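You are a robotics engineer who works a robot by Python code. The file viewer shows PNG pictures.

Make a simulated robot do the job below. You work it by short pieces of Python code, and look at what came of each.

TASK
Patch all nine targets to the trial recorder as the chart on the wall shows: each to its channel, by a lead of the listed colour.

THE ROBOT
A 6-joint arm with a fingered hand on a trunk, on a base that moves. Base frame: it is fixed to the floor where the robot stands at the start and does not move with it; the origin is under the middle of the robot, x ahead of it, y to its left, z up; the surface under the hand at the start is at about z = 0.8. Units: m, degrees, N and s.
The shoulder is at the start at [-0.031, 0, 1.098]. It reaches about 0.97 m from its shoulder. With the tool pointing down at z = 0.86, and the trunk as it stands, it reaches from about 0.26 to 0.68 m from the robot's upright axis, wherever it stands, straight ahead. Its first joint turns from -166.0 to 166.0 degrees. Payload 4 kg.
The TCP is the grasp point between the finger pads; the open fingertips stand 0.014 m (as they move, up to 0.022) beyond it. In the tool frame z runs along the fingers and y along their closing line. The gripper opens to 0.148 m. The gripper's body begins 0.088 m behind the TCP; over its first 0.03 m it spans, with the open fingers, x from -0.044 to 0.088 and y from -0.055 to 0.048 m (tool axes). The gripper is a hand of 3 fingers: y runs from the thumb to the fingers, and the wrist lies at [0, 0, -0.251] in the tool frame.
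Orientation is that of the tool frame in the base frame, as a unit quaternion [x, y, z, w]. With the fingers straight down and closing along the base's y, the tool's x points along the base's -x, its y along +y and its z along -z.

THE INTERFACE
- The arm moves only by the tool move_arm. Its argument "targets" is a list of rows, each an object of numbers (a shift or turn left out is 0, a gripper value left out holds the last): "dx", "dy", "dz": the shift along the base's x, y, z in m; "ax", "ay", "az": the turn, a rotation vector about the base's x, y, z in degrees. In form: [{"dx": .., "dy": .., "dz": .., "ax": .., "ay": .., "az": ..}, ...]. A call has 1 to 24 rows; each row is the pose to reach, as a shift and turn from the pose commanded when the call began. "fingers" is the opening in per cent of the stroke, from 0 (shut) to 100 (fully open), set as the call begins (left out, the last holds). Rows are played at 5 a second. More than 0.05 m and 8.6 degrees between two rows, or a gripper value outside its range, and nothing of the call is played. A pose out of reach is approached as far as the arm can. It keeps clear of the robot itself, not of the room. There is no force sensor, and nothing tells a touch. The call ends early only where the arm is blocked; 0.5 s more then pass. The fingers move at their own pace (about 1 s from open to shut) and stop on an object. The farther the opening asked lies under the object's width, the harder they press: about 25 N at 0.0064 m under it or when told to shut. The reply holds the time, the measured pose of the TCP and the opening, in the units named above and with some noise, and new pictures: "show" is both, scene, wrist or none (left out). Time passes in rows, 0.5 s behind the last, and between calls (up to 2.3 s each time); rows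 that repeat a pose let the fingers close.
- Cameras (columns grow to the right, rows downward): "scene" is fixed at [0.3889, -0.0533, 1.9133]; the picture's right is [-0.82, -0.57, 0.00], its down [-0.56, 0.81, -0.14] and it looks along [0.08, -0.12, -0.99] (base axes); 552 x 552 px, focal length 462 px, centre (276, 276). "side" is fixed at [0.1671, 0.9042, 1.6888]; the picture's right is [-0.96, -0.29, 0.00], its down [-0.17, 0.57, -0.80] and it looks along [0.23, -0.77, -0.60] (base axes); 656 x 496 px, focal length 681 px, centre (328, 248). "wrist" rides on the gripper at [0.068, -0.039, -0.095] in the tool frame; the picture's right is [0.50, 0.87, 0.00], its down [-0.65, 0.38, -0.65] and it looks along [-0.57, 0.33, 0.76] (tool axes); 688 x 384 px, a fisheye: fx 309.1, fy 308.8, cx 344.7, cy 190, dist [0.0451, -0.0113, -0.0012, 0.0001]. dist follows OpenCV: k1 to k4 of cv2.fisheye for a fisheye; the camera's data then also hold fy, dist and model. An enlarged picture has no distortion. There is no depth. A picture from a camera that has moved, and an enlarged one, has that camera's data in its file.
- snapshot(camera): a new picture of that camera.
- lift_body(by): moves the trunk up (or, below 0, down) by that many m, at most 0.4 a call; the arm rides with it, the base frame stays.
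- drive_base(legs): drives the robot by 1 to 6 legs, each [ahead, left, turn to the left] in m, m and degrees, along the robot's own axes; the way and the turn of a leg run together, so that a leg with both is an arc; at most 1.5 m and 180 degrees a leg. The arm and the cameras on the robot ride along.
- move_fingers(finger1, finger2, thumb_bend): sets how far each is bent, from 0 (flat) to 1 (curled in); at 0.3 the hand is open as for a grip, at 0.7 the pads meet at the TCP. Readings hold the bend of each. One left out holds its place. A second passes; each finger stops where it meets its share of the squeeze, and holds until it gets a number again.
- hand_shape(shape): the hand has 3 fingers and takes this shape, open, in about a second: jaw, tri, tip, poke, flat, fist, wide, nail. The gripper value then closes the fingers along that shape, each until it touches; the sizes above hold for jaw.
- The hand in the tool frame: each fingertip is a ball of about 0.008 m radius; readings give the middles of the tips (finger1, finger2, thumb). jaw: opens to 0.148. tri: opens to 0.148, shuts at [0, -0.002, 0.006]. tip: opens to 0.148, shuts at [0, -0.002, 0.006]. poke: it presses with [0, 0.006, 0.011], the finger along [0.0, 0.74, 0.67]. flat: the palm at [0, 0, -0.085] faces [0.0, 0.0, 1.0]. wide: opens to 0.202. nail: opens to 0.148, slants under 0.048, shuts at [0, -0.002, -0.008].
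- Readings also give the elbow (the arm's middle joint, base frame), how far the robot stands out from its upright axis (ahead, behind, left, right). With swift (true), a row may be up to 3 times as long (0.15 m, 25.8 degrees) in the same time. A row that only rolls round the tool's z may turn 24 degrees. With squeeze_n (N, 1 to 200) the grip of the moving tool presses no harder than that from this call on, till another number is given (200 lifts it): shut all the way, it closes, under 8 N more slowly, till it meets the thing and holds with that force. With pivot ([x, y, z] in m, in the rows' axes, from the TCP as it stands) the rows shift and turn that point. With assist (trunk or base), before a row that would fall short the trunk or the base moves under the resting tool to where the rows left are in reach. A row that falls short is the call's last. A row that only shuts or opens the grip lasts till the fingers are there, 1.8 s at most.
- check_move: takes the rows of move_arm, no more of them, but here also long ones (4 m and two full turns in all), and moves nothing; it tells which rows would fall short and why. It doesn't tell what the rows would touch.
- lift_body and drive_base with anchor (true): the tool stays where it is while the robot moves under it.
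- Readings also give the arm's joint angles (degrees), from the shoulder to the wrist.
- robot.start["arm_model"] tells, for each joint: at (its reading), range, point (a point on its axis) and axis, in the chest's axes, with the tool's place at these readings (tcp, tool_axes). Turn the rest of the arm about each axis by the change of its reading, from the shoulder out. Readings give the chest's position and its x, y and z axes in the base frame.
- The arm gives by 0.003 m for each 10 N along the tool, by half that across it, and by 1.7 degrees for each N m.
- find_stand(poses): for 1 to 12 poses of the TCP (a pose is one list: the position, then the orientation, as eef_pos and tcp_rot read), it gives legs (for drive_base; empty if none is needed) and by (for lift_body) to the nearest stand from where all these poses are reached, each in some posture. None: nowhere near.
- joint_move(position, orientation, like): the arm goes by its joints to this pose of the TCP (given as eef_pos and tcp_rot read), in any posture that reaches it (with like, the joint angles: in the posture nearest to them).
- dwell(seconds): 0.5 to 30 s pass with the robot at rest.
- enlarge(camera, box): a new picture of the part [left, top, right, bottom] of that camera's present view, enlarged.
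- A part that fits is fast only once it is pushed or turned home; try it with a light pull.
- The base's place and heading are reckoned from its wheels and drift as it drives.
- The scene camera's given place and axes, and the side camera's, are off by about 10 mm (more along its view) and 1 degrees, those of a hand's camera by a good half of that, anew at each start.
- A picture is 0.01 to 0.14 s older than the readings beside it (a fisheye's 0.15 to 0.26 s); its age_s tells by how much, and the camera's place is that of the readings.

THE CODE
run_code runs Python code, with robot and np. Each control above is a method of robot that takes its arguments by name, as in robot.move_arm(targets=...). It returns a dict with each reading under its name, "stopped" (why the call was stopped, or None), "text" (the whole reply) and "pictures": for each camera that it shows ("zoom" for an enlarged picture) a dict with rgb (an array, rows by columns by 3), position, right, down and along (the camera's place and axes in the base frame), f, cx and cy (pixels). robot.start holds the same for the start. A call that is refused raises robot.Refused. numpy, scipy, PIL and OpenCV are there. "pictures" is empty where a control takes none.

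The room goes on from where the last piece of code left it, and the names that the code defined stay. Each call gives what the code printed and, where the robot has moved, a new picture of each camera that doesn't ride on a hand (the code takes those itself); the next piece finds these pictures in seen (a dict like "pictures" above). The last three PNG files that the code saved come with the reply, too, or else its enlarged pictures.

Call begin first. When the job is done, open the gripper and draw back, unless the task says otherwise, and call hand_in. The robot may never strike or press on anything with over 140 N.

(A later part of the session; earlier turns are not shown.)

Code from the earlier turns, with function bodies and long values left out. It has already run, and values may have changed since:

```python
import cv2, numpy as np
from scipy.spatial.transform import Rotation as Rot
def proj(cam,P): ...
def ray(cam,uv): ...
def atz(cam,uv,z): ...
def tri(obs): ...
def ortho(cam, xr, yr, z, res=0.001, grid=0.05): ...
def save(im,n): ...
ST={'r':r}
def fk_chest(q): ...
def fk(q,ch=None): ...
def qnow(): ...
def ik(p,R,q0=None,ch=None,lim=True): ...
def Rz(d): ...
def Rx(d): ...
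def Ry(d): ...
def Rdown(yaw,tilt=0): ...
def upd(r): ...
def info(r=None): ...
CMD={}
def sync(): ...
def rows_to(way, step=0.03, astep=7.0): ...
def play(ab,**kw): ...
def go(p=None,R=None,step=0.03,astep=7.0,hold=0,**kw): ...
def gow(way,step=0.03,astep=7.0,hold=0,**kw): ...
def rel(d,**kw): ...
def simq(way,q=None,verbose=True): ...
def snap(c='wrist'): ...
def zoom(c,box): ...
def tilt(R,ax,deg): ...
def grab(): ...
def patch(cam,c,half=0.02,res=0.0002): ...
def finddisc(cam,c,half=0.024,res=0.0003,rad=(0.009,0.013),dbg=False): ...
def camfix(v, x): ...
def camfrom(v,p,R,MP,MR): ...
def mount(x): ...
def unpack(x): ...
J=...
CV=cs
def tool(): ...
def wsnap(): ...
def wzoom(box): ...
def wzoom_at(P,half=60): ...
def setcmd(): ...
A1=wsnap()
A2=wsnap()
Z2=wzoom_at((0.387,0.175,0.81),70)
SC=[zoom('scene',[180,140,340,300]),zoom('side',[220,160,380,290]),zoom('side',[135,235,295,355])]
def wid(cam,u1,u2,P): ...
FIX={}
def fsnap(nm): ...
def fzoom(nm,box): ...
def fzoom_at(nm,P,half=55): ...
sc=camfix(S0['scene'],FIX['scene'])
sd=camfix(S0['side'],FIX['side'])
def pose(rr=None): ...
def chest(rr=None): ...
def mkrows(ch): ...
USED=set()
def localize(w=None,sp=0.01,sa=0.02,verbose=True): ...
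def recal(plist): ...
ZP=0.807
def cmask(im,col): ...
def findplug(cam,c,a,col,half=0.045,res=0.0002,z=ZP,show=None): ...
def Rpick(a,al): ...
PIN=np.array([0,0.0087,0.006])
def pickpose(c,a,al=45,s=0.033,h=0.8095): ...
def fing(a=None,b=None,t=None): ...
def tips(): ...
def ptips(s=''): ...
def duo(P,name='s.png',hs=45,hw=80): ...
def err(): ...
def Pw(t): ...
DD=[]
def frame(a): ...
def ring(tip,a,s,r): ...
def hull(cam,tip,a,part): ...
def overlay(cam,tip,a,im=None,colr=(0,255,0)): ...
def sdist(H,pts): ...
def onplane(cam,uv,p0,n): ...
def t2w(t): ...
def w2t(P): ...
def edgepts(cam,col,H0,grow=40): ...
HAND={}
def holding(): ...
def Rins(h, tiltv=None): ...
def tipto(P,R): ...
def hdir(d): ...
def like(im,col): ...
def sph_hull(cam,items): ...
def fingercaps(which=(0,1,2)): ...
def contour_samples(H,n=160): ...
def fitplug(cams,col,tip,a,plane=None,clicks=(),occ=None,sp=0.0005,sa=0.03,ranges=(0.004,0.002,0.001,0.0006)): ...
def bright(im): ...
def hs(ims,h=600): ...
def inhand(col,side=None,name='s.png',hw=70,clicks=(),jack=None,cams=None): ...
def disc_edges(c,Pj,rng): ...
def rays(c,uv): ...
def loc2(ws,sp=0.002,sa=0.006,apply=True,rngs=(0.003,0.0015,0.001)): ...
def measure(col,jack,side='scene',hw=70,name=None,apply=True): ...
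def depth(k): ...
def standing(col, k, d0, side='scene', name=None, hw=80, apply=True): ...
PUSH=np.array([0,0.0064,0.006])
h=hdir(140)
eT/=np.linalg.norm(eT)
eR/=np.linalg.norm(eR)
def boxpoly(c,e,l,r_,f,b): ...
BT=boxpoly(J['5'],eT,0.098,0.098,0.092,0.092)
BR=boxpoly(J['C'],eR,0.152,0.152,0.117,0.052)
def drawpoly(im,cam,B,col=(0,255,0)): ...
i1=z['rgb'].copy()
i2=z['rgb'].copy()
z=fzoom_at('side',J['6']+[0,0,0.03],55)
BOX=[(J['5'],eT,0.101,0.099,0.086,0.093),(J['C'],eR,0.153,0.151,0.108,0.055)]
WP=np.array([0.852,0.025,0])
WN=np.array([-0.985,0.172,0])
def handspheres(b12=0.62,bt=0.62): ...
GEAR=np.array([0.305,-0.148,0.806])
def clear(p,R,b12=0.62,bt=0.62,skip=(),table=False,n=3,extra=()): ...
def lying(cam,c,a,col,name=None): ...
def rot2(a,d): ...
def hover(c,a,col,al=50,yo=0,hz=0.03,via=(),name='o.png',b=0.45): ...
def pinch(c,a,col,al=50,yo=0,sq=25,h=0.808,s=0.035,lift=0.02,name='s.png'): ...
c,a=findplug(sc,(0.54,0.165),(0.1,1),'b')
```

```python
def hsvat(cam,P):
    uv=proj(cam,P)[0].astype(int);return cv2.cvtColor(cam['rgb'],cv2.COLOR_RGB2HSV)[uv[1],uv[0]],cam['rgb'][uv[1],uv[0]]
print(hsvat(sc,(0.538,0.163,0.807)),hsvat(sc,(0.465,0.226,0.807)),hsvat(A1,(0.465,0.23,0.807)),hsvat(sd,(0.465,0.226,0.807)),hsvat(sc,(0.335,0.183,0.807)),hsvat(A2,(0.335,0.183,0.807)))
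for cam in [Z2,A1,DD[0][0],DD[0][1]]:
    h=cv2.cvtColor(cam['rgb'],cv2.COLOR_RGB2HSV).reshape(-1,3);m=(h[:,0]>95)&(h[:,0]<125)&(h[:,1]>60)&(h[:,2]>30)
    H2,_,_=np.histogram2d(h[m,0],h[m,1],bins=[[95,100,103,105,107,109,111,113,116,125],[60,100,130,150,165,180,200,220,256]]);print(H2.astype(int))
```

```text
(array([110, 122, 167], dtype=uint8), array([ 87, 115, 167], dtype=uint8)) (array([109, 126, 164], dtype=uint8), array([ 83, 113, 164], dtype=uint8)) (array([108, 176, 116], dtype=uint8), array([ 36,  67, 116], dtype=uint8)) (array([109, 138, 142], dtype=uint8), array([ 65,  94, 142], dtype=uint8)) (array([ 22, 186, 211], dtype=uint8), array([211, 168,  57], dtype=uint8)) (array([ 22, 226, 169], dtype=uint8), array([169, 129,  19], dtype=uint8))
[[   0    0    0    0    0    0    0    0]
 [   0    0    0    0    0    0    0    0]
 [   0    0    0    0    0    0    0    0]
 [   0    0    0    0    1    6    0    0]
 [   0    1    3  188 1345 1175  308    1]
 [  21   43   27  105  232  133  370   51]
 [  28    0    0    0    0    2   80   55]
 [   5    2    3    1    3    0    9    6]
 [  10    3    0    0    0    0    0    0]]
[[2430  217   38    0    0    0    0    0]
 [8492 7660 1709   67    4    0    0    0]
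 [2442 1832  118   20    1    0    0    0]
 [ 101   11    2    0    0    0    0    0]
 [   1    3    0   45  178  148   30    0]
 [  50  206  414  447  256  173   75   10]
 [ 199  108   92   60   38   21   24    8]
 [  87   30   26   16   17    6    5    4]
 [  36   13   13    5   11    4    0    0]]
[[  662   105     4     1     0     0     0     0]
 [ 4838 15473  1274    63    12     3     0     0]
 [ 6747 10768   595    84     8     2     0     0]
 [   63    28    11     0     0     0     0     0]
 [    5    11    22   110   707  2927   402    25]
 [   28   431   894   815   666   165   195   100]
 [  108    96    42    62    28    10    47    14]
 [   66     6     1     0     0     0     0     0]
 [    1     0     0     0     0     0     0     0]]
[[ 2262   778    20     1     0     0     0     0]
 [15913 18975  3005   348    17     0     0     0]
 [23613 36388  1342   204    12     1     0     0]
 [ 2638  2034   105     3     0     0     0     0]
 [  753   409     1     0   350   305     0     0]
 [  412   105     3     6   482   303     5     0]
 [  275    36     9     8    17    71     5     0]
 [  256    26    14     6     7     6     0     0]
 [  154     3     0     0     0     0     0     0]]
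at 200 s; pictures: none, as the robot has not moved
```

```python
def cmask(im,col):
    h=cv2.cvtColor(im,cv2.COLOR_RGB2HSV).astype(int);H,S,V=h[...,0],h[...,1],h[...,2]
    if col=='r': return ((H<8)|(H>172))&(S>125)&(V>30)
    if col=='y': return (H>16)&(H<35)&(S>140)&(V>45)
    if col=='b': return (H>=107)&(H<120)&(S>105)&(V>35)
def like(im,col):
    f=im.astype(np.float32);R_,G_,B_=f[...,0],f[...,1],f[...,2]
    return {'r':R_-1.2*G_,'y':(R_+G_)/2-1.25*B_,'b':B_-0.95*G_-0.25*R_}[col]
c,a=findplug(sc,(0.54,0.165),(0.1,1),'b')
for yo in [0,-10,-20]:
  for al in [45,50]:
    p,R=pickpose(c,rot2(a,yo),al=al,s=0.035,h=0.808);print(yo,al,clear(p,R,0.62,0.45))
for hd in [80,90,100,110]:
    R=Rins(hdir(hd));p=tipto(J['3']-[0,0,0.011],R);print(hd,clear(p,R,0.65,0.68,n=7)[2:],ik(p+[0,0,0.04],R,[-10,50,70,-50,60,120]))
```

```text
plug [0.5377 0.1621 0.807 ] dir 83.1 area 202
0 45 [(np.float64(-3.1), 'f1mid', 'box0'), (np.float64(1.3), 'f1c', 'box0'), (np.float64(4.3), 'f1d', 'box0')]
0 50 [(np.float64(-3.3), 'f1mid', 'box0'), (np.float64(1.0), 'f1c', 'box0'), (np.float64(3.9), 'f1d', 'box0')]
-10 45 [(np.float64(5.7), 'f1mid', 'box0'), (np.float64(11.8), 'f1c', 'box0'), (np.float64(15.2), 'f1b', 'box0')]
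-10 50 [(np.float64(5.9), 'f1mid', 'box0'), (np.float64(12.0), 'f1c', 'box0'), (np.float64(15.3), 'f1b', 'box0')]
-20 45 [(np.float64(15.9), 'f1mid', 'box0'), (np.float64(22.9), 'f1b', 'box0'), (np.float64(23.3), 'f1c', 'box0')]
-20 50 [(np.float64(16.3), 'f1mid', 'box0'), (np.float64(23.2), 'f1b', 'box0'), (np.float64(24.0), 'f1c', 'box0')]
80 [(np.float64(1.4), 'thmid', 'box0'), (np.float64(1.9), 'thdist', 'box0'), (np.float64(2.6), 'thb', 'box0'), (np.float64(10.9), 'f2mid', 'neck6'), (np.float64(11.6), 'f1tip', 'box0')] (array([-11.1883,  66.2819,  48.2394, -43.0504,  82.7608, 125.2181]), np.float64(3.1213619877081854e-13))
90 [(np.float64(1.4), 'thmid', 'box0'), (np.float64(1.9), 'thdist', 'box0'), (np.float64(2.6), 'thb', 'box0'), (np.float64(3.4), 'f2mid', 'neck6'), (np.float64(5.3), 'f2b', 'neck6')] (array([-12.0053,  59.9197,  62.14  , -48.2613,  72.2337, 125.1578]), np.float64(1.9284028778788493e-13))
100 [(np.float64(-1.1), 'tha', 'box0'), (np.float64(0.2), 'f2b', 'neck6'), (np.float64(1.4), 'thmid', 'box0'), (np.float64(1.9), 'thdist', 'box0'), (np.float64(2.6), 'thb', 'box0')] (array([-12.3789,  54.8493,  73.4488, -54.6835,  62.8191, 125.3547]), np.float64(2.9109841325159873e-13))
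110 [(np.float64(-1.8), 'f2b', 'neck6'), (np.float64(-1.1), 'tha', 'box0'), (np.float64(1.4), 'thmid', 'box0'), (np.float64(1.9), 'thdist', 'box0'), (np.float64(2.6), 'thb', 'box0')] (array([-12.2236,  50.5785,  83.1824, -62.5991,  54.1494, 126.3391]), np.float64(9.41431109490597e-14))
at 200 s; pictures: none, as the robot has not moved
```

```python
def clear_(*a,**k): return [(float(d),x,y) for d,x,y in _clear(*a,**k)]
_clear=clear;clear=clear_
Rm=Rpick(rot2(a,-12),10)
c,a=hover(c,a,'b',al=55,yo=-12,hz=0.07,via=[(np.array([0.5,0.16,0.98]),Rm)],b=0.55)
ok=pinch(c,a,'b',al=55,yo=-12)
```

```text
simq worst 0.0 end [  5.  55. 113.  99.  54.   8.] min [-23.  20. 112. -73.  29.   8.] max [  5.  55. 124.  99.  54. 133.]
clear hover [(24.1, 'f1a', 'box0'), (25.5, 'f1tip', 'box0'), (25.5, 'f1dist', 'box0')] down [(8.0, 'f1mid', 'box0'), (14.5, 'f1c', 'box0'), (16.9, 'f1b', 'box0')]
plug [0.5365 0.1604 0.807 ] dir 92.7 area 253
  fit [0.5368 0.164  0.804 ] dir 81.4 pitch 0.9 [92]
clear [(9.5, 'f1mid', 'box0'), (16.3, 'f1c', 'box0'), (18.0, 'f1b', 'box0')]
down [0.64, 0.64, 0.45] [[17.5, 9.1, 5.8], [-15.8, 9.2, 6.2], [-0.2, -54.2, 6.0]]
shut [0.66, 0.66, 0.45] [[11.9, 5.5, 7.8], [-13.1, 4.7, 8.5], [-0.2, -54.2, 6.0]]
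up [0.66, 0.66, 0.62] [[11.9, 5.5, 7.8], [-13.1, 4.7, 8.5], [1.3, -24.2, 6.2]]
inhand tip [ -5.1 -12.3  39.1] alpha 55.3 skew -6.9 s 35.6 beyond 3.3 halfgap 12.5 n [85]
at 216 s; pictures: scene, side, o.png, s.png
```

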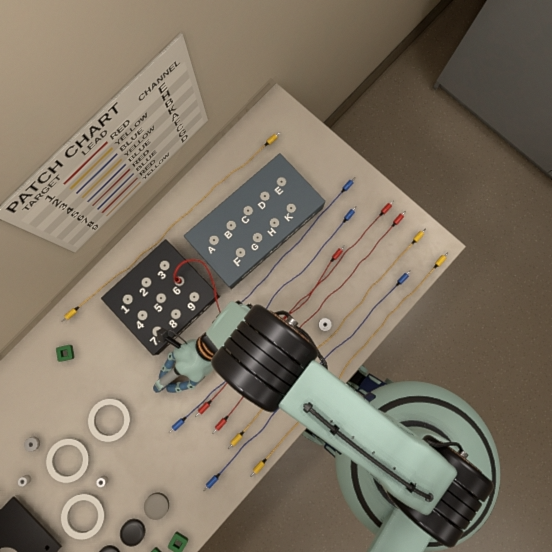

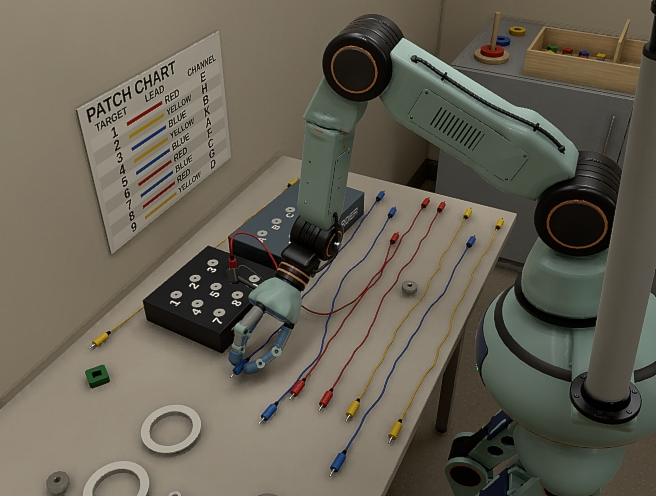

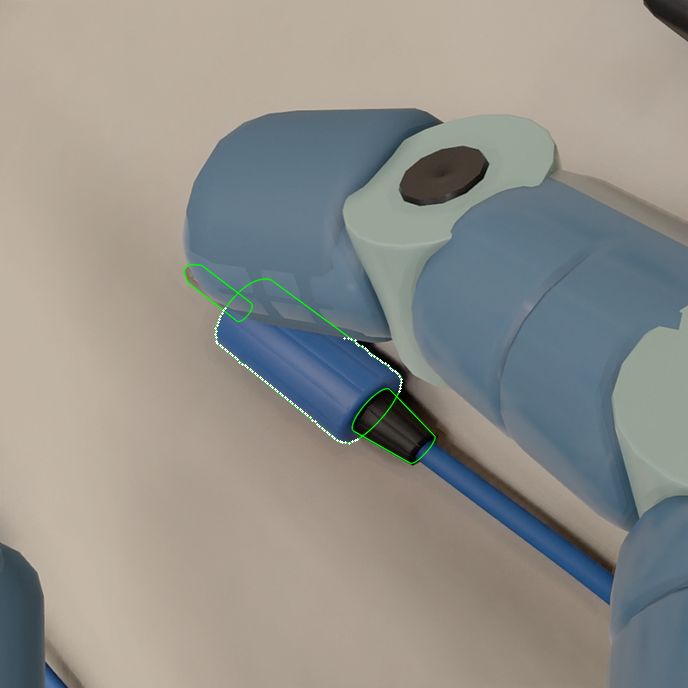

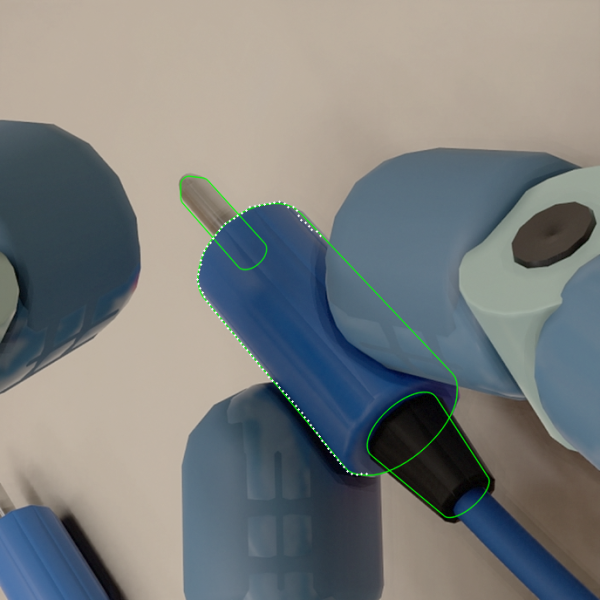

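```python
R=Rins(hdir(88))
way=[(np.array([0.52,0.15,0.93]),Rpick(hdir(75),35)),(tipto((0.6,0.12,0.98),R),R),(tipto((0.68,0.03,0.97),R),R),(tipto(J['3']+[0,0,0.07],R),R),(tipto(J['3']+[0,0,0.025],R),R)]
simq(way);gow(way,step=0.015,astep=5,hold=3);ptips()
im=measure('b','3',name='s.png');save(HAND['w']['rgb'],'w.png')
```

```text
simq worst 0.0 end [ -9.  57.  63. -39.  68. 132.] min [-27.  27.  57. -39.  31.  17.] max [  3.  57. 119.  94.  80. 143.]
 [0.66, 0.66, 0.62] [[11.9, 5.5, 7.8], [-13.1, 4.7, 8.5], [-0.3, -23.1, 6.1]]
loc2 12345793F inl 414/447 [-0.03 -0.34  0.05] [-0.11 -0.03 -0.03]
inhand tip [ -3.4 -13.5  37.3] alpha 52.9 skew -5.3 s 34.6 beyond 2.7 halfgap 12.5 n [73, 37]
  tip-jack [ 1.96  1.26 26.  ] lean [2.1 2. ]
at 226 s; pictures: scene, side, s.png, w.png
```

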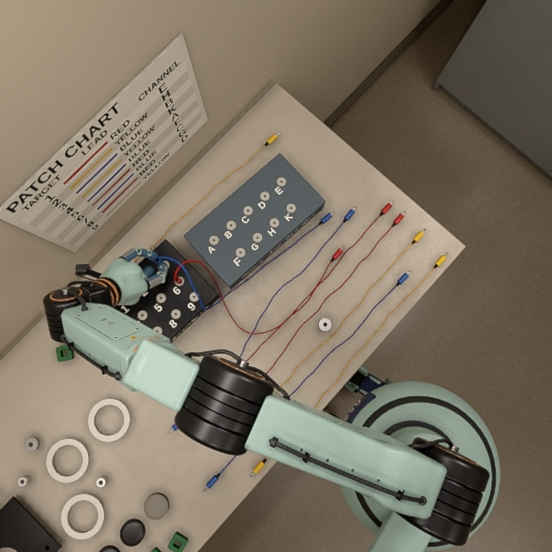

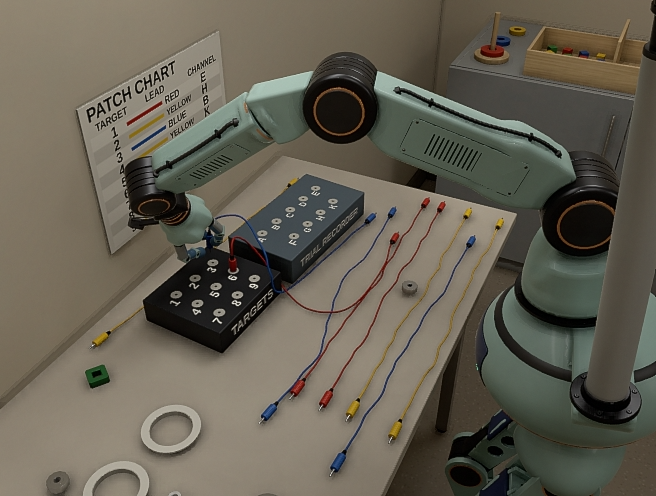

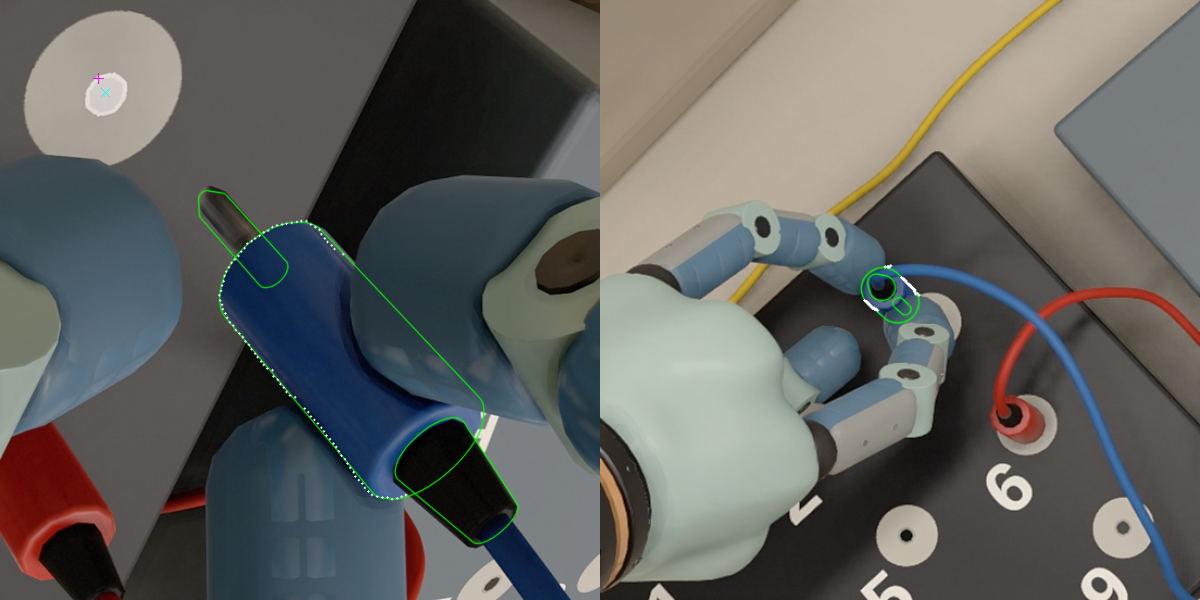

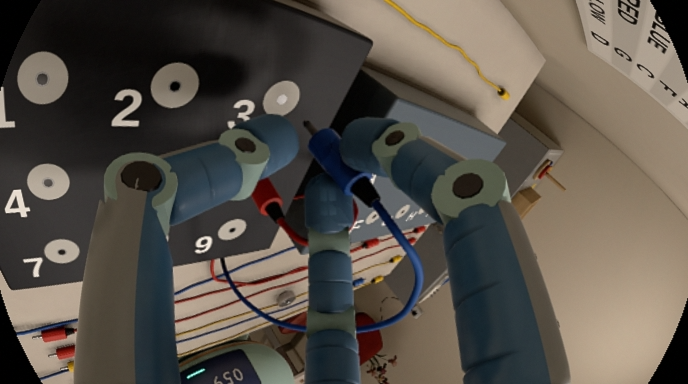

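```python
def Rfix():
    # smallest turn that makes the held plug vertical
    aa=CMD['R']@HAND['a'];ax=np.cross(aa,[0,0,-1.]);return Rot.from_rotvec(ax/max(np.linalg.norm(ax),1e-9)*np.arcsin(min(1,np.linalg.norm(ax)))).as_matrix()@CMD['R']
def align(col,k,side='scene',name='s.png'):
    ims=[]
    for hz in [0.008,0.0025]:
        R=Rfix();go(tipto(J[k]+[0,0,hz],R),R,step=0.006,astep=3,hold=3);im=measure(col,k,side)
    for i in range(2):
        t=t2w(HAND['tip'])
        if np.linalg.norm((t-J[k])[:2])<0.0006 and np.linalg.norm((CMD['R']@HAND['a'])[:2])<0.02: break
        R=Rfix();go(tipto(J[k]+[0,0,0.0025],R),R,step=0.006,astep=3,hold=3);im=measure(col,k,side)
    print('clear',clear(tipto(J[k]-[0,0,0.009],CMD['R']),CMD['R'],0.66,0.68,n=4))
    if name: save(im,name)
    return im
def start(col,k,side='scene',name='s2.png',tb=0.68,goal=0.0065):
    R=CMD['R'];p0=tipto(J[k],R);ims=[]
    go(p0+[0,0,0.001],R,hold=0);go(p0-[0,0,0.0045],R,step=0.0015,hold=2);ims.append(measure(col,k,side,apply=False)[:,:600]);d=depth(k)
    if d<0.0022:
        print('MISSED');go(p0+[0,0,0.003],R,hold=2);save(hs(ims),name);return None
    fing(t=tb);cmd=0.0045
    for stp in [0.004,0.002,0.002]:
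        rel((0,0,-stp),step=0.0015,hold=2);ims.append(measure(col,k,side,apply=False)[:,:600]);d1=depth(k);gain=d1-d;d=d1
        if d>goal or (gain<0.0003 and d>0.005): break
    save(hs(ims,420),name);return d
def seat(col,k,d,side='scene',name='s3.png',tb=0.64):
    rel((0,0,0.002),hold=1);fing(0.61,0.61);rel((0,0,0.007),step=0.004,hold=3)
    d,t,aa,i1=standing(col,k,d,side)
    if d<0.004 or np.linalg.norm(aa[:2])>0.12: print('NOT STANDING');save(i1,name);return None
    R=CMD['R'];top=J[k]+[0,0,0.051-d]+0.5*np.r_[(t-aa*0.045-J[k])[:2],0]
    go(top-R@PUSH+[0,0,0.002],R,step=0.006,hold=0);fing(0.66,0.66,tb);rel((0,0,-0.002),hold=1);fing(0.69,0.69);ptips('neck')
    rel((0,0,-(0.014-d+0.005)),step=0.0015,hold=2)
    for i in range(4):
        d,t,aa,i2=standing(col,k,0.0135 if i==0 else max(d,0.011),side,apply=False);lag=np.linalg.norm(HAND['true'][0]-CMD['p'])
        if (d>0.0130 and i>0) or lag>0.008: break
        rel((0,0,-0.0025),step=0.0015,hold=2)
    ptips('pushed')
    rel((0,0,0.008),step=0.003,hold=1);fing(0.6,0.6,0.62)
    h=-CMD['R'][:,2]*[1,1,0];h/=np.linalg.norm(h)
    rel(h*0.010+[0,0,0.004],step=0.005,hold=3)
    d,t,aa,i3=standing(col,k,0.0135,side);save(hs([i1[:,:600],i2[:,:600],i3],380),name)
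    if d>0.013: USED.add(k)
    else: print('NOT HOME')
    return d
def retreat(back=0.05,up=0.05):
    h=-CMD['R'][:,2]*[1,1,0];h/=np.linalg.norm(h);rel(h*back+[0,0,up],step=0.015,hold=2)
align('b','3');d=start('b','3');print(d)
```

```text
loc2 123467936 inl 378/400 [0.36 0.56 0.69] [ 0.04 -0.14 -0.04]
inhand tip [ -2.9 -13.7  37.2] alpha 52.4 skew -4.5 s 34.5 beyond 2.9 halfgap 12.5 n [75, 37]
  tip-jack [0.91 0.69 8.75] lean [1.  0.4]
loc2 123467936 inl 398/418 [ 0.28 -0.18 -0.68] [0.12 0.19 0.04]
inhand tip [ -3.  -13.6  37.5] alpha 52.3 skew -4.3 s 34.7 beyond 3.1 halfgap 12.5 n [62, 33]
  tip-jack [ 0.08 -0.31  1.59] lean [0.  0.1]
clear [(7.5, 'f2b', 'neck6'), (8.3, 'thtip', 'box0'), (8.7, 'f2mid', 'neck6'), (11.3, 'tha', 'box0')]
loc2 1234678936 inl 402/431 [-0.18 -0.14  1.08] [-0.02 -0.02 -0.01]
inhand tip [ -3.1 -13.6  36.8] alpha 51.8 skew -4.7 s 34.4 beyond 3.1 halfgap 12.2 n [59, 34]
  tip-jack [-0.24  0.24 -2.9 ] lean [-0.3  0.7]
loc2 123467936 inl 346/357 [-0.65  0.74  0.79] [-0.1 -0.  -0. ]
inhand tip [ -2.2 -12.7  36.7] alpha 51.7 skew -3.5 s 33.8 beyond 3.2 halfgap 12.0 n [40, 33]
  tip-jack [ 0.02  0.24 -6.48] lean [0.9 0.4]
loc2 123467936 inl 335/350 [-0.64  0.69  1.43] [-0.13 -0.02  0.  ]
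inhand tip [ -2.2 -12.4  36.3] alpha 51.5 skew -3.8 s 33.8 beyond 3.0 halfgap 11.8 n [40, 31]
  tip-jack [-0.01  0.22 -7.37] lean [0.6 0.7]
0.007365427561817461
at 233 s; pictures: scene, side, s.png, s2.png
```

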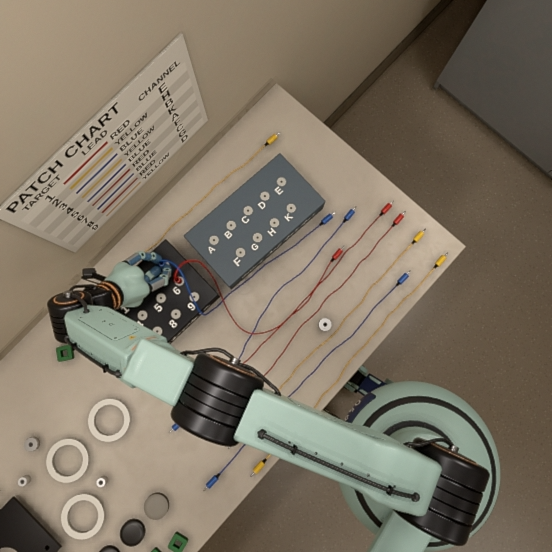

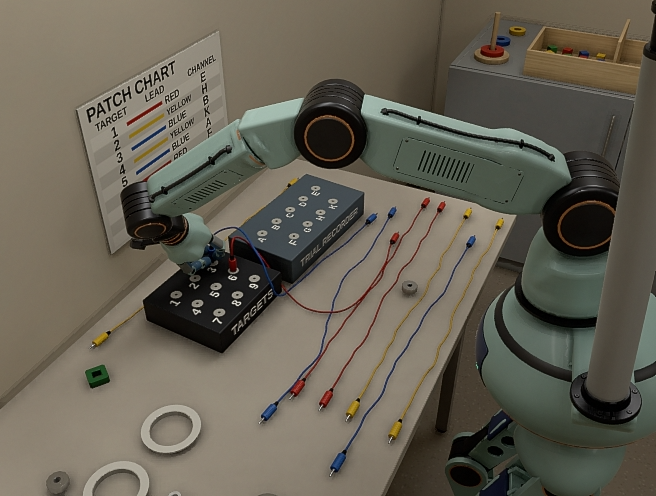

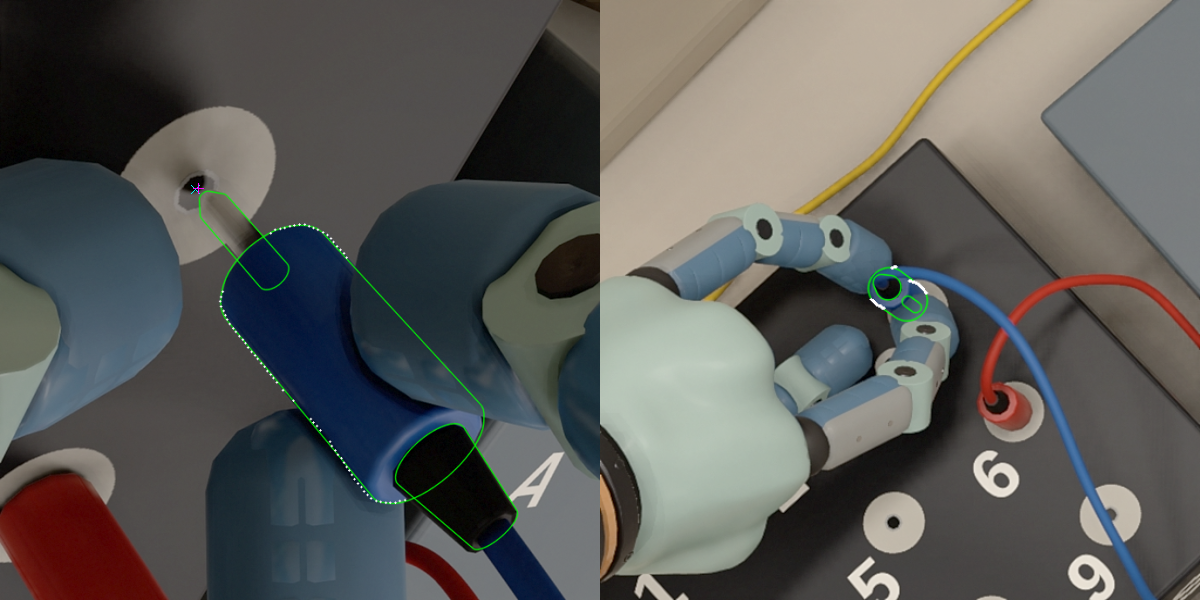

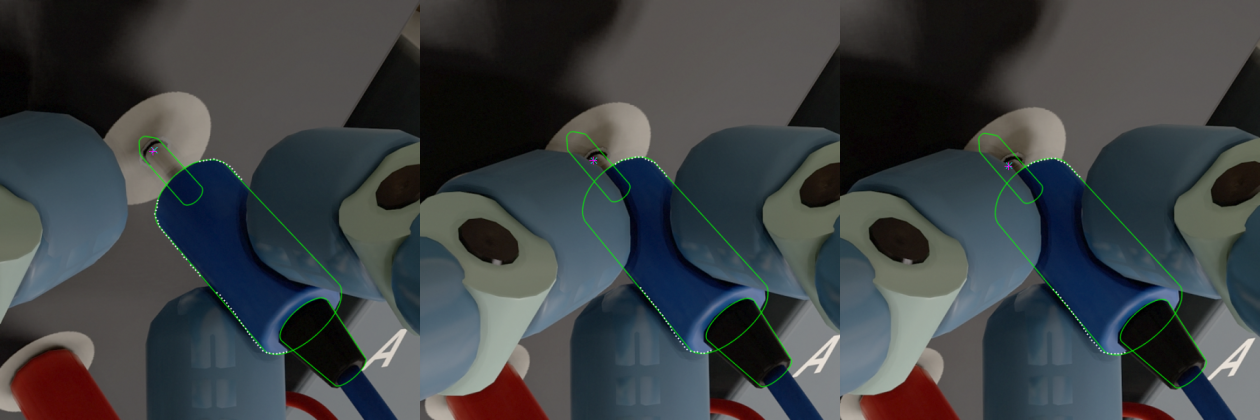

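```python
def level(R):
    x=R[:,0];x2=x*[1,1,0];x2/=np.linalg.norm(x2);ax=np.cross(x,x2);return Rot.from_rotvec(ax).as_matrix()@R
def seat(col,k,d,side='scene',name='s3.png',tb=0.64):
    rel((0,0,0.002),hold=1);fing(0.61,0.61);rel((0,0,0.007),step=0.004,hold=3)
    d,t,aa,i1=standing(col,k,d,side)
    if d<0.004 or np.linalg.norm(aa[:2])>0.12: print('NOT STANDING');save(i1,name);return None
    R=level(CMD['R']);top=J[k]+[0,0,0.051-d]+0.5*np.r_[(t-aa*0.045-J[k])[:2],0]
    go(top-R@PUSH+[0,0,0.002],R,step=0.006,astep=2,hold=0);fing(0.66,0.66,tb);rel((0,0,-0.002),hold=1);fing(0.69,0.69);ptips('neck')
    rel((0,0,-(0.014-d+0.005)),step=0.0015,hold=2)
    for i in range(4):
        d,t,aa,i2=standing(col,k,0.0135 if i==0 else max(d,0.011),side,apply=False);lag=np.linalg.norm(HAND['true'][0]-CMD['p'])
        if (d>0.0130 and i>0) or lag>0.008: break
        rel((0,0,-0.0025),step=0.0015,hold=2)
    ptips('pushed')
    rel((0,0,0.008),step=0.003,hold=1);fing(0.6,0.6,0.62)
    h=-CMD['R'][:,2]*[1,1,0];h/=np.linalg.norm(h)
    rel(h*0.010+[0,0,0.004],step=0.005,hold=3)
    d,t,aa,i3=standing(col,k,0.0135,side);save(hs([i1[:,:600],i2[:,:600],i3],380),name)
    if d>0.013: USED.add(k)
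    else: print('NOT HOME')
    return d
d=seat('b','3',d)
```

```text
loc2 1234679A3A inl 356/394 [-0.38  0.54 -0.29] [ 0.12 -0.11 -0.01]
standing 3 depth 7.54 tip off [0.28 0.11] lean [1.6 0.7] [67, 87]
neck [0.69, 0.69, 0.64] [[8.9, 3.9, 6.2], [-8.7, 3.8, 6.8], [-0.1, -18.3, 5.7]]
loc2 1234679G36 inl 270/331 [-0.83 -2.    3.7 ] [ 0.08 -0.07 -0.12]
standing 3 depth 12.71 tip off [-1.35 -1.53] lean [-1.2 -3.7] [54, 5]
loc2 123467936 inl 319/342 [ 0.12 -1.1   4.98] [-0.23 -0.19 -0.03]
standing 3 depth 14.92 tip off [-2.86 -3.09] lean [-4.  -6.3] [42, 11]
pushed [0.68, 0.68, 0.64] [[8.8, 4.9, 7.9], [-10.5, 3.7, 7.2], [-0.1, -18.3, 5.7]]
loc2 1234678936A inl 442/464 [-0.33 -0.51  0.3 ] [ 0.01  0.1  -0.01]
standing 3 depth 13.58 tip off [ 0.14 -0.09] lean [-0.4 -1.3] [108, 67]
at 247 s; pictures: scene, side, s3.png
```

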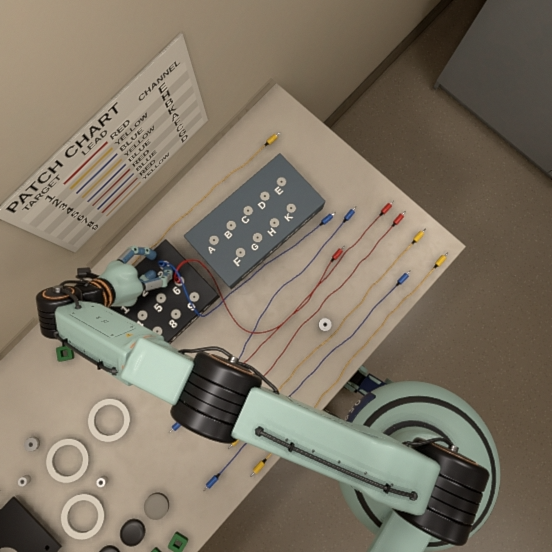

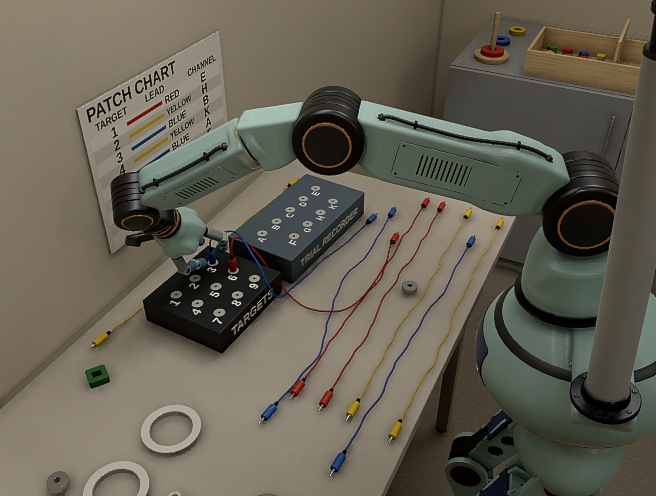

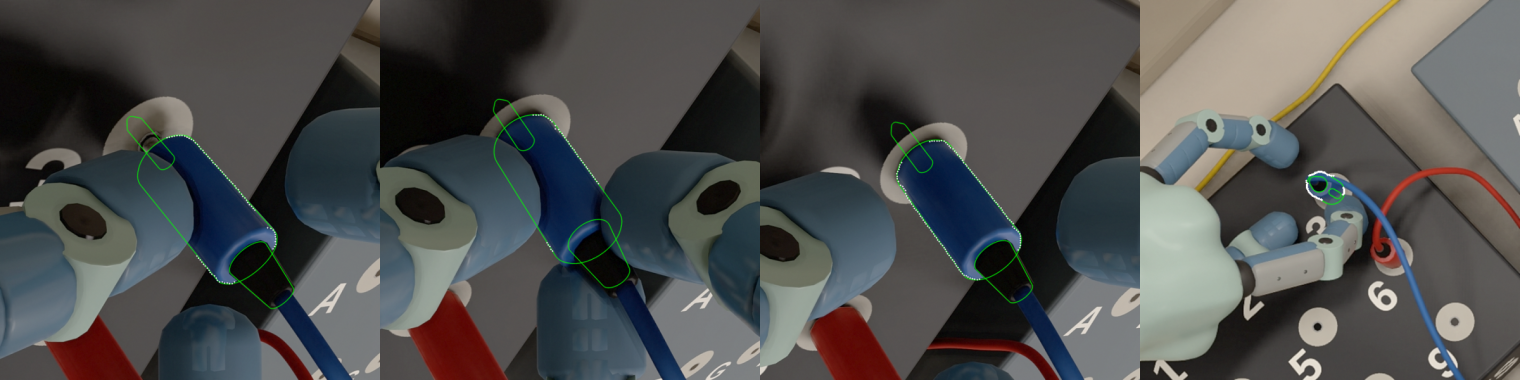

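```python
retreat(0.05,0.04)
way=[(np.array([0.62,0.1,1.05]),Rpick(hdir(100),-20)),(np.array([0.5,0.05,1.2]),Rdown(-150))]
simq(way);gow(way,hold=2)
r=upd(robot.lift_body(by=-0.11));info();sync()
go((0.45,0.25,1.05),Rdown(-150),hold=3)
a_=fzoom('scene',[300,350,480,530]);b_=fzoom('side',[440,290,640,440]);save(np.hstack([a_['rgb'][:496],b_['rgb']]),'z.png');TA,TB=a_,b_
```

```text
simq worst 0.0 end [-7.  6. 95. -1. 74. 67.] min [-19.   6.  53. -33.  65.  67.] max [ -7.  57.  95.  -1.  80. 122.]
{'clock': 253.6, 'eef_pos': [0.5009, 0.0505, 1.0923], 'tcp_rot': [0.966, 0.258, 0.001, 0.0], 'joint angles': [-6.9, 4.0, 0.0, 89.7, -1.4, 75.6, 67.3], 'chest position': [-0.0019, 0.0, 1.0419], 'robot x, y, heading': [0.0653, 0.0022, -0.2], 'stands out': [0.501, 0.311, 0.352, 0.26], 'trunk travel left (down, up)': [-0.188, 0.129]}
at 256 s; pictures: scene, side, z.png
```

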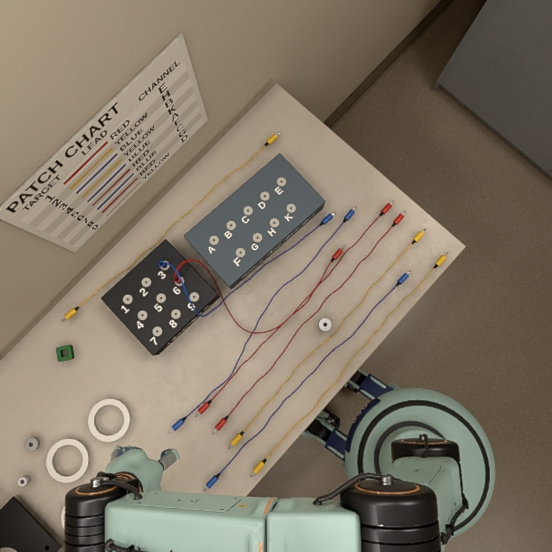

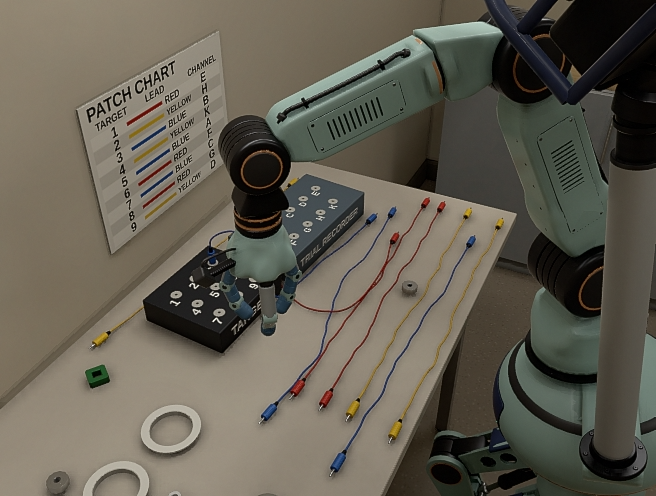

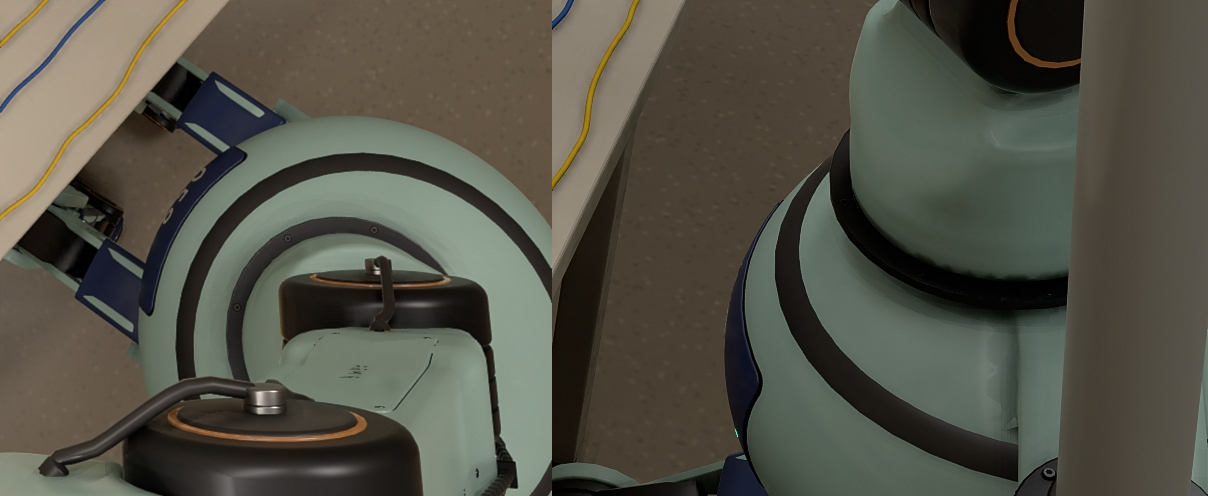

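```python
P,e=tri([(TA,(149,313)),(TB,(209,381))]);print(P,e)
def relocate(p=(0.6,0.02,1.06),yaw=-40):
    sync();go(p,Rdown(yaw),hold=4);L=localize()
    if L: CMD['p'],CMD['R']=L[0],L[1]
    loc2([wsnap()]);print('reported - true',err())
if P[0]<0.11:
    r=upd(robot.drive_base(legs=[[0.048,0,0]]));info()
    relocate()
    c,a=findplug(fzoom_at('scene',(0.66,-0.465,0.807),46),(0.66,-0.465),(-0.2,-1),'y')
    for yo in [0,-10]:
      for al in [45,55]:
        p,R=pickpose(c,rot2(a,yo),al=al,s=0.035,h=0.808);print(yo,al,clear(p,R,0.62,0.45),ik(p,R,[25,70,50,-80,70,-60]),ik(p+[0,0,0.08],R,[25,70,50,-80,70,-60])[1])
```

```text
[0.0953 0.0699 0.769 ] [0.0011109473905367095, 0.0011109473905366273]
{'clock': 257.1, 'eef_pos': [0.4956, 0.2486, 1.0478], 'tcp_rot': [0.966, 0.258, 0.001, 0.0], 'joint angles': [-34.2, 9.0, 0.0, 92.1, -6.4, 70.1, 96.2], 'chest position': [0.0456, -0.0006, 1.0433], 'robot x, y, heading': [0.1124, -0.001, -0.0], 'stands out': [0.45, 0.311, 0.352, 0.26], 'trunk travel left (down, up)': [-0.188, 0.129]}
loc 24578ABCDEFGHK rms 0.04 [1.217  0.5364 0.0515] [-0.0267 -0.1826 -0.033 ]
loc2 2456789ABCDFGHK inl 740/740 [ 0.2  -0.02 -0.05] [ 0.    0.04 -0.  ]
reported - true (array([-1.4,  0.1,  0.5]), array([ 0.05, -0.11,  0.05]))
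plug [ 0.6613 -0.4653  0.807 ] dir -104.1 area 400
0 45 [(-0.9, 'f1mid', 'box1'), (4.4, 'f1c', 'box1'), (8.3, 'f1d', 'box1')] (array([ 24.6067,  62.4231,  44.7084, -45.8533,  63.1282, -78.2015]), np.float64(2.4540743197047113e-13)) 3.656207583487488e-13
0 55 [(-0.9, 'f1mid', 'box1'), (4.4, 'f1c', 'box1'), (8.2, 'f1d', 'box1')] (array([ 21.9636,  64.4987,  45.7797, -57.5658,  65.9717, -69.1441]), np.float64(3.828992766726122e-13)) 3.8464977995704295e-13
-10 45 [(-6.4, 'wr3', 'wall'), (8.7, 'f1mid', 'box1'), (15.5, 'f1c', 'box1')] (array([ 24.3846,  77.909 ,  12.0825, -41.068 ,  82.5115, -83.6269]), np.float64(1.7566352236515186)) 1.5952093417173658
-10 55 [(-13.8, 'wr3', 'wall'), (9.2, 'f1mid', 'box1'), (16.3, 'f1c', 'box1')] (array([ 21.8417,  80.3419,  12.0831, -51.3951,  83.8138, -78.9655]), np.float64(4.03353093166212)) 1.2876711136398291
at 261 s; pictures: scene, side, 401_zoom.png
```

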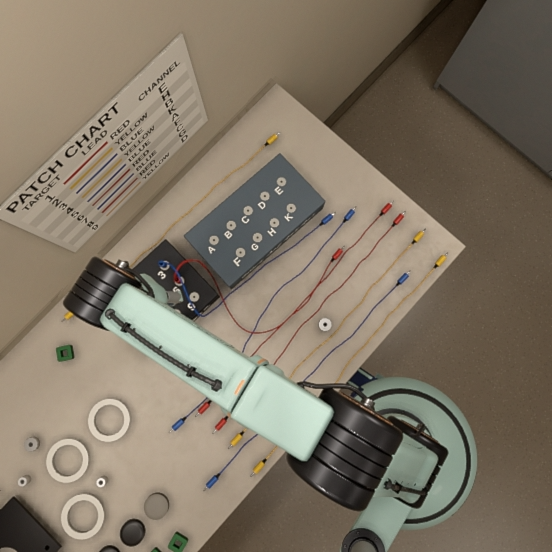

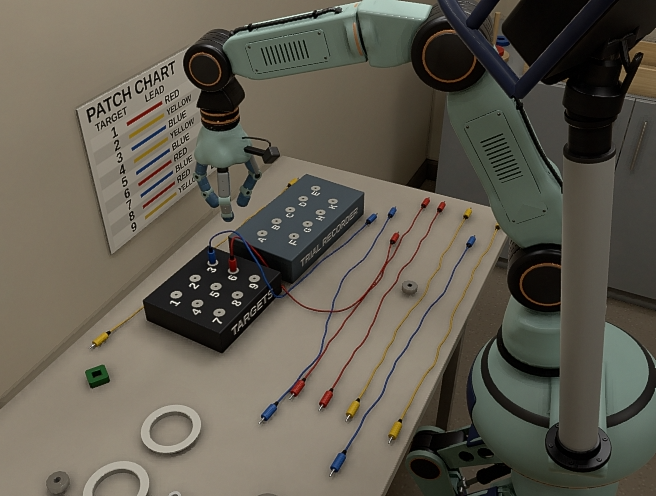

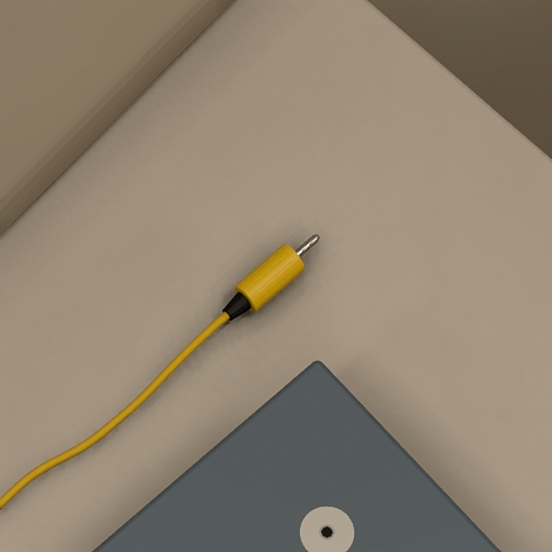

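```python
def Rt(az,el,ro):
    z=np.array([np.cos(np.radians(el))*np.cos(np.radians(az)),np.cos(np.radians(el))*np.sin(np.radians(az)),np.sin(np.radians(el))])
    y=np.array([0,0,-1.]);y=y-(y@z)*z;y/=np.linalg.norm(y)
    return np.c_[np.cross(y,z),y,z]@Rz(ro)
p,R=pickpose(c,rot2(a,-3),al=48,s=0.035,h=0.808)
via=[(np.array([0.58,-0.15,1.1]),Rdown(-20)),(np.array([0.62,-0.42,1.02]),Rpick(hdir(-100),35))]
YW=[(np.array([0.655,-0.47,0.93]),R),(np.array([0.67,-0.48,1.15]),Rt(-70,-25,0)),(np.array([0.68,-0.50,1.5]),Rt(-55,-10,0)),(np.array([0.65,-0.44,1.4]),Rt(-40,-35,90)),(np.array([0.62,-0.33,1.3]),Rt(-32,-62,180)),(np.array([0.69,-0.18,1.2]),Rt(-40,-60,200)),(np.array([0.745,0.0,1.06]),Rt(-60,-52,180))]
wv,qs=simq(via+[(p+[0,0,0.09],R),(p,R)]+YW);print(qs[::5].round())
print(clear(p,R,0.62,0.45),[clear(*w,0.66,0.62,n=1) for w in YW])
c,a=hover(c,a,'y',al=48,yo=-3,hz=0.09,via=via,b=0.33)
```

```text
simq worst 18.5 end [-14.  28.  66. -42.  69.  87.] min [ -14.   11.   12.  -66.   35. -158.] max [44. 66. 82.  8. 88. 87.]
[[   2.   12.   82.    0.   75.  -56.]
 [  20.   15.   75.   -1.   80.  -91.]
 [  26.   29.   65.  -22.   72.  -96.]
 [  25.   51.   48.  -43.   70.  -84.]
 [  24.   62.   41.  -47.   69.  -78.]
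 [  26.   38.   64.  -58.   54.  -86.]
 [  31.   22.   68.  -60.   36. -105.]
 [  37.   26.   35.  -31.   41. -144.]
 [  39.   32.   12.  -16.   58. -132.]
 [  43.   32.   12.    3.   71.  -95.]
 [  38.   28.   20.   -0.   82.  -47.]
 [  37.   22.   35.    8.   87.   -2.]
 [  13.   13.   64.  -12.   66.   51.]
 [ -10.   24.   68.  -39.   67.   82.]]
[(1.9, 'f1mid', 'box1'), (7.7, 'f1c', 'box1'), (11.7, 'f1b', 'box1')] [[(20.4, 'wr3', 'wall')], [(67.1, 'f2mid', 'wall')], [(57.6, 'f2tip', 'wall')], [(95.4, 'f2tip', 'wall')], [(137.3, 'f1mid', 'wall')], [(86.5, 'f1mid', 'wall')], [(60.9, 'f1mid', 'wall')]]
simq worst 0.0 end [ 24.  66.  39. -48.  68. -76.] min [  2.  11.  39. -48.  67. -97.] max [ 28.  66.  82.   3.  81. -56.]
clear hover [(3.6, 'f1tip', 'box1'), (9.2, 'f1a', 'box1'), (14.3, 'wr3', 'wall')] down [(1.9, 'f1mid', 'box1'), (7.7, 'f1c', 'box1'), (11.7, 'f1b', 'box1')]
plug [ 0.6607 -0.4651  0.807 ] dir -104.1 area 395
  fit [ 0.6619 -0.4652  0.8032] dir -103.8 pitch -1.0 [141]
at 268 s; pictures: scene, side, o.png
```

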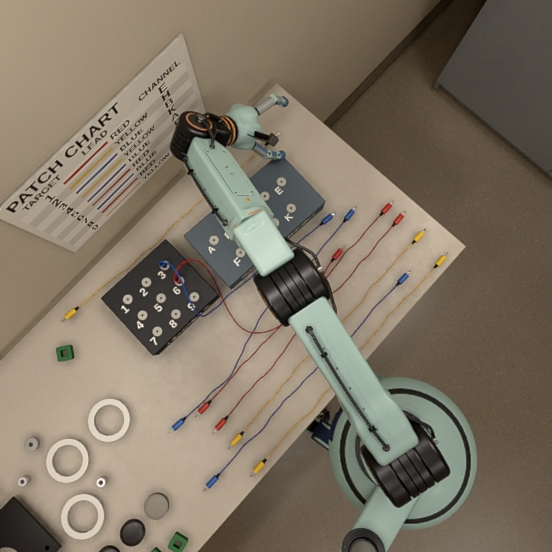

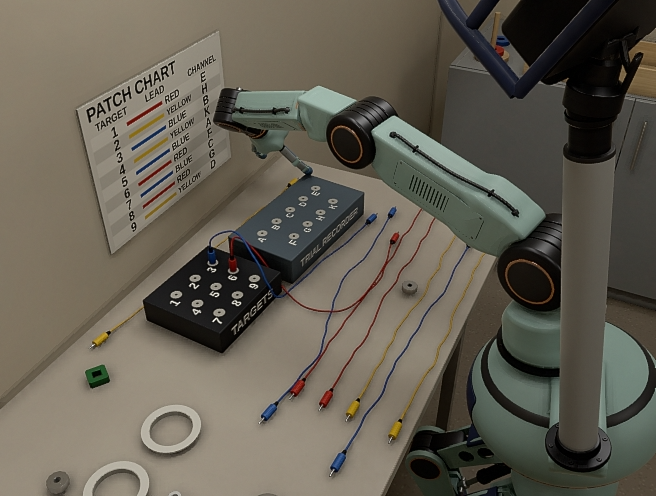

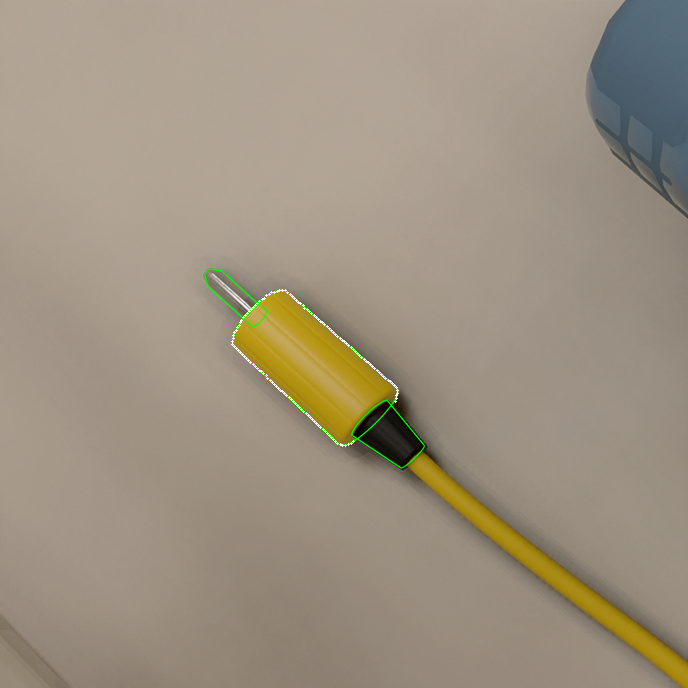

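```python
RB=0.00677
def hull(cam,tip,a,part):
    rs={'body':[(0.0142,RB-0.0005),(0.0147,RB),(0.0413,RB),(0.0418,RB-0.0005)],'pin':[(0,0.0008),(0.002,0.0019),(0.014,0.0019)],'rel':[(0.042,0.0042),(0.052,0.0027)]}[part]
    P=np.vstack([ring(tip,a,s,r) for s,r in rs]);return cv2.convexHull(proj(cam,P).astype(np.float32))[:,0]
def lying(cam,c,a,col,name=None):
    f=findplug(cam,c,a,col)
    if f is None: return None
    c,a=f;t,aa,ims=fitplug([cam],col,c+a*0.028,a,plane=(np.array([0,0,ZP]),np.array([0,0,1.])),sp=0.001,sa=0.03,ranges=(0.0015,0.0007))
    c2=t-aa*0.028;print('  fit',c2,'dir %.1f'%np.degrees(np.arctan2(aa[1],aa[0])),'pitch %.1f'%np.degrees(np.arcsin(aa[2])),HAND['npts'])
    o=cam['position'];c2=o+(c2-o)*(ZP-o[2])/(c2[2]-o[2])
    if name: save(ims[0],name)
    return c2,aa,ims[0]
c,a,_=lying(wzoom_at(c,85),c,a,'y')
ok=pinch(c,a,'y',al=48,yo=-4)
```

```text
plug [ 0.6607 -0.4651  0.807 ] dir -104.0 area 396
  fit [ 0.6612 -0.4642  0.806 ] dir -103.9 pitch -0.8 [140]
clear [(1.5, 'f1mid', 'box1'), (7.4, 'f1c', 'box1'), (11.1, 'f1b', 'box1')]
down [0.64, 0.64, 0.45] [[17.8, 8.7, 5.6], [-17.0, 9.0, 6.2], [-0.2, -53.5, 5.9]]
shut [0.69, 0.63, 0.45] [[6.4, 6.9, 6.0], [-17.9, 5.0, 9.4], [-0.2, -53.5, 5.9]]
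up [0.69, 0.67, 0.62] [[7.8, 2.8, 7.5], [-9.5, 7.1, 6.5], [0.8, -22.7, 6.2]]
NOT HOLDING
at 278 s; pictures: scene, side, s.png
```

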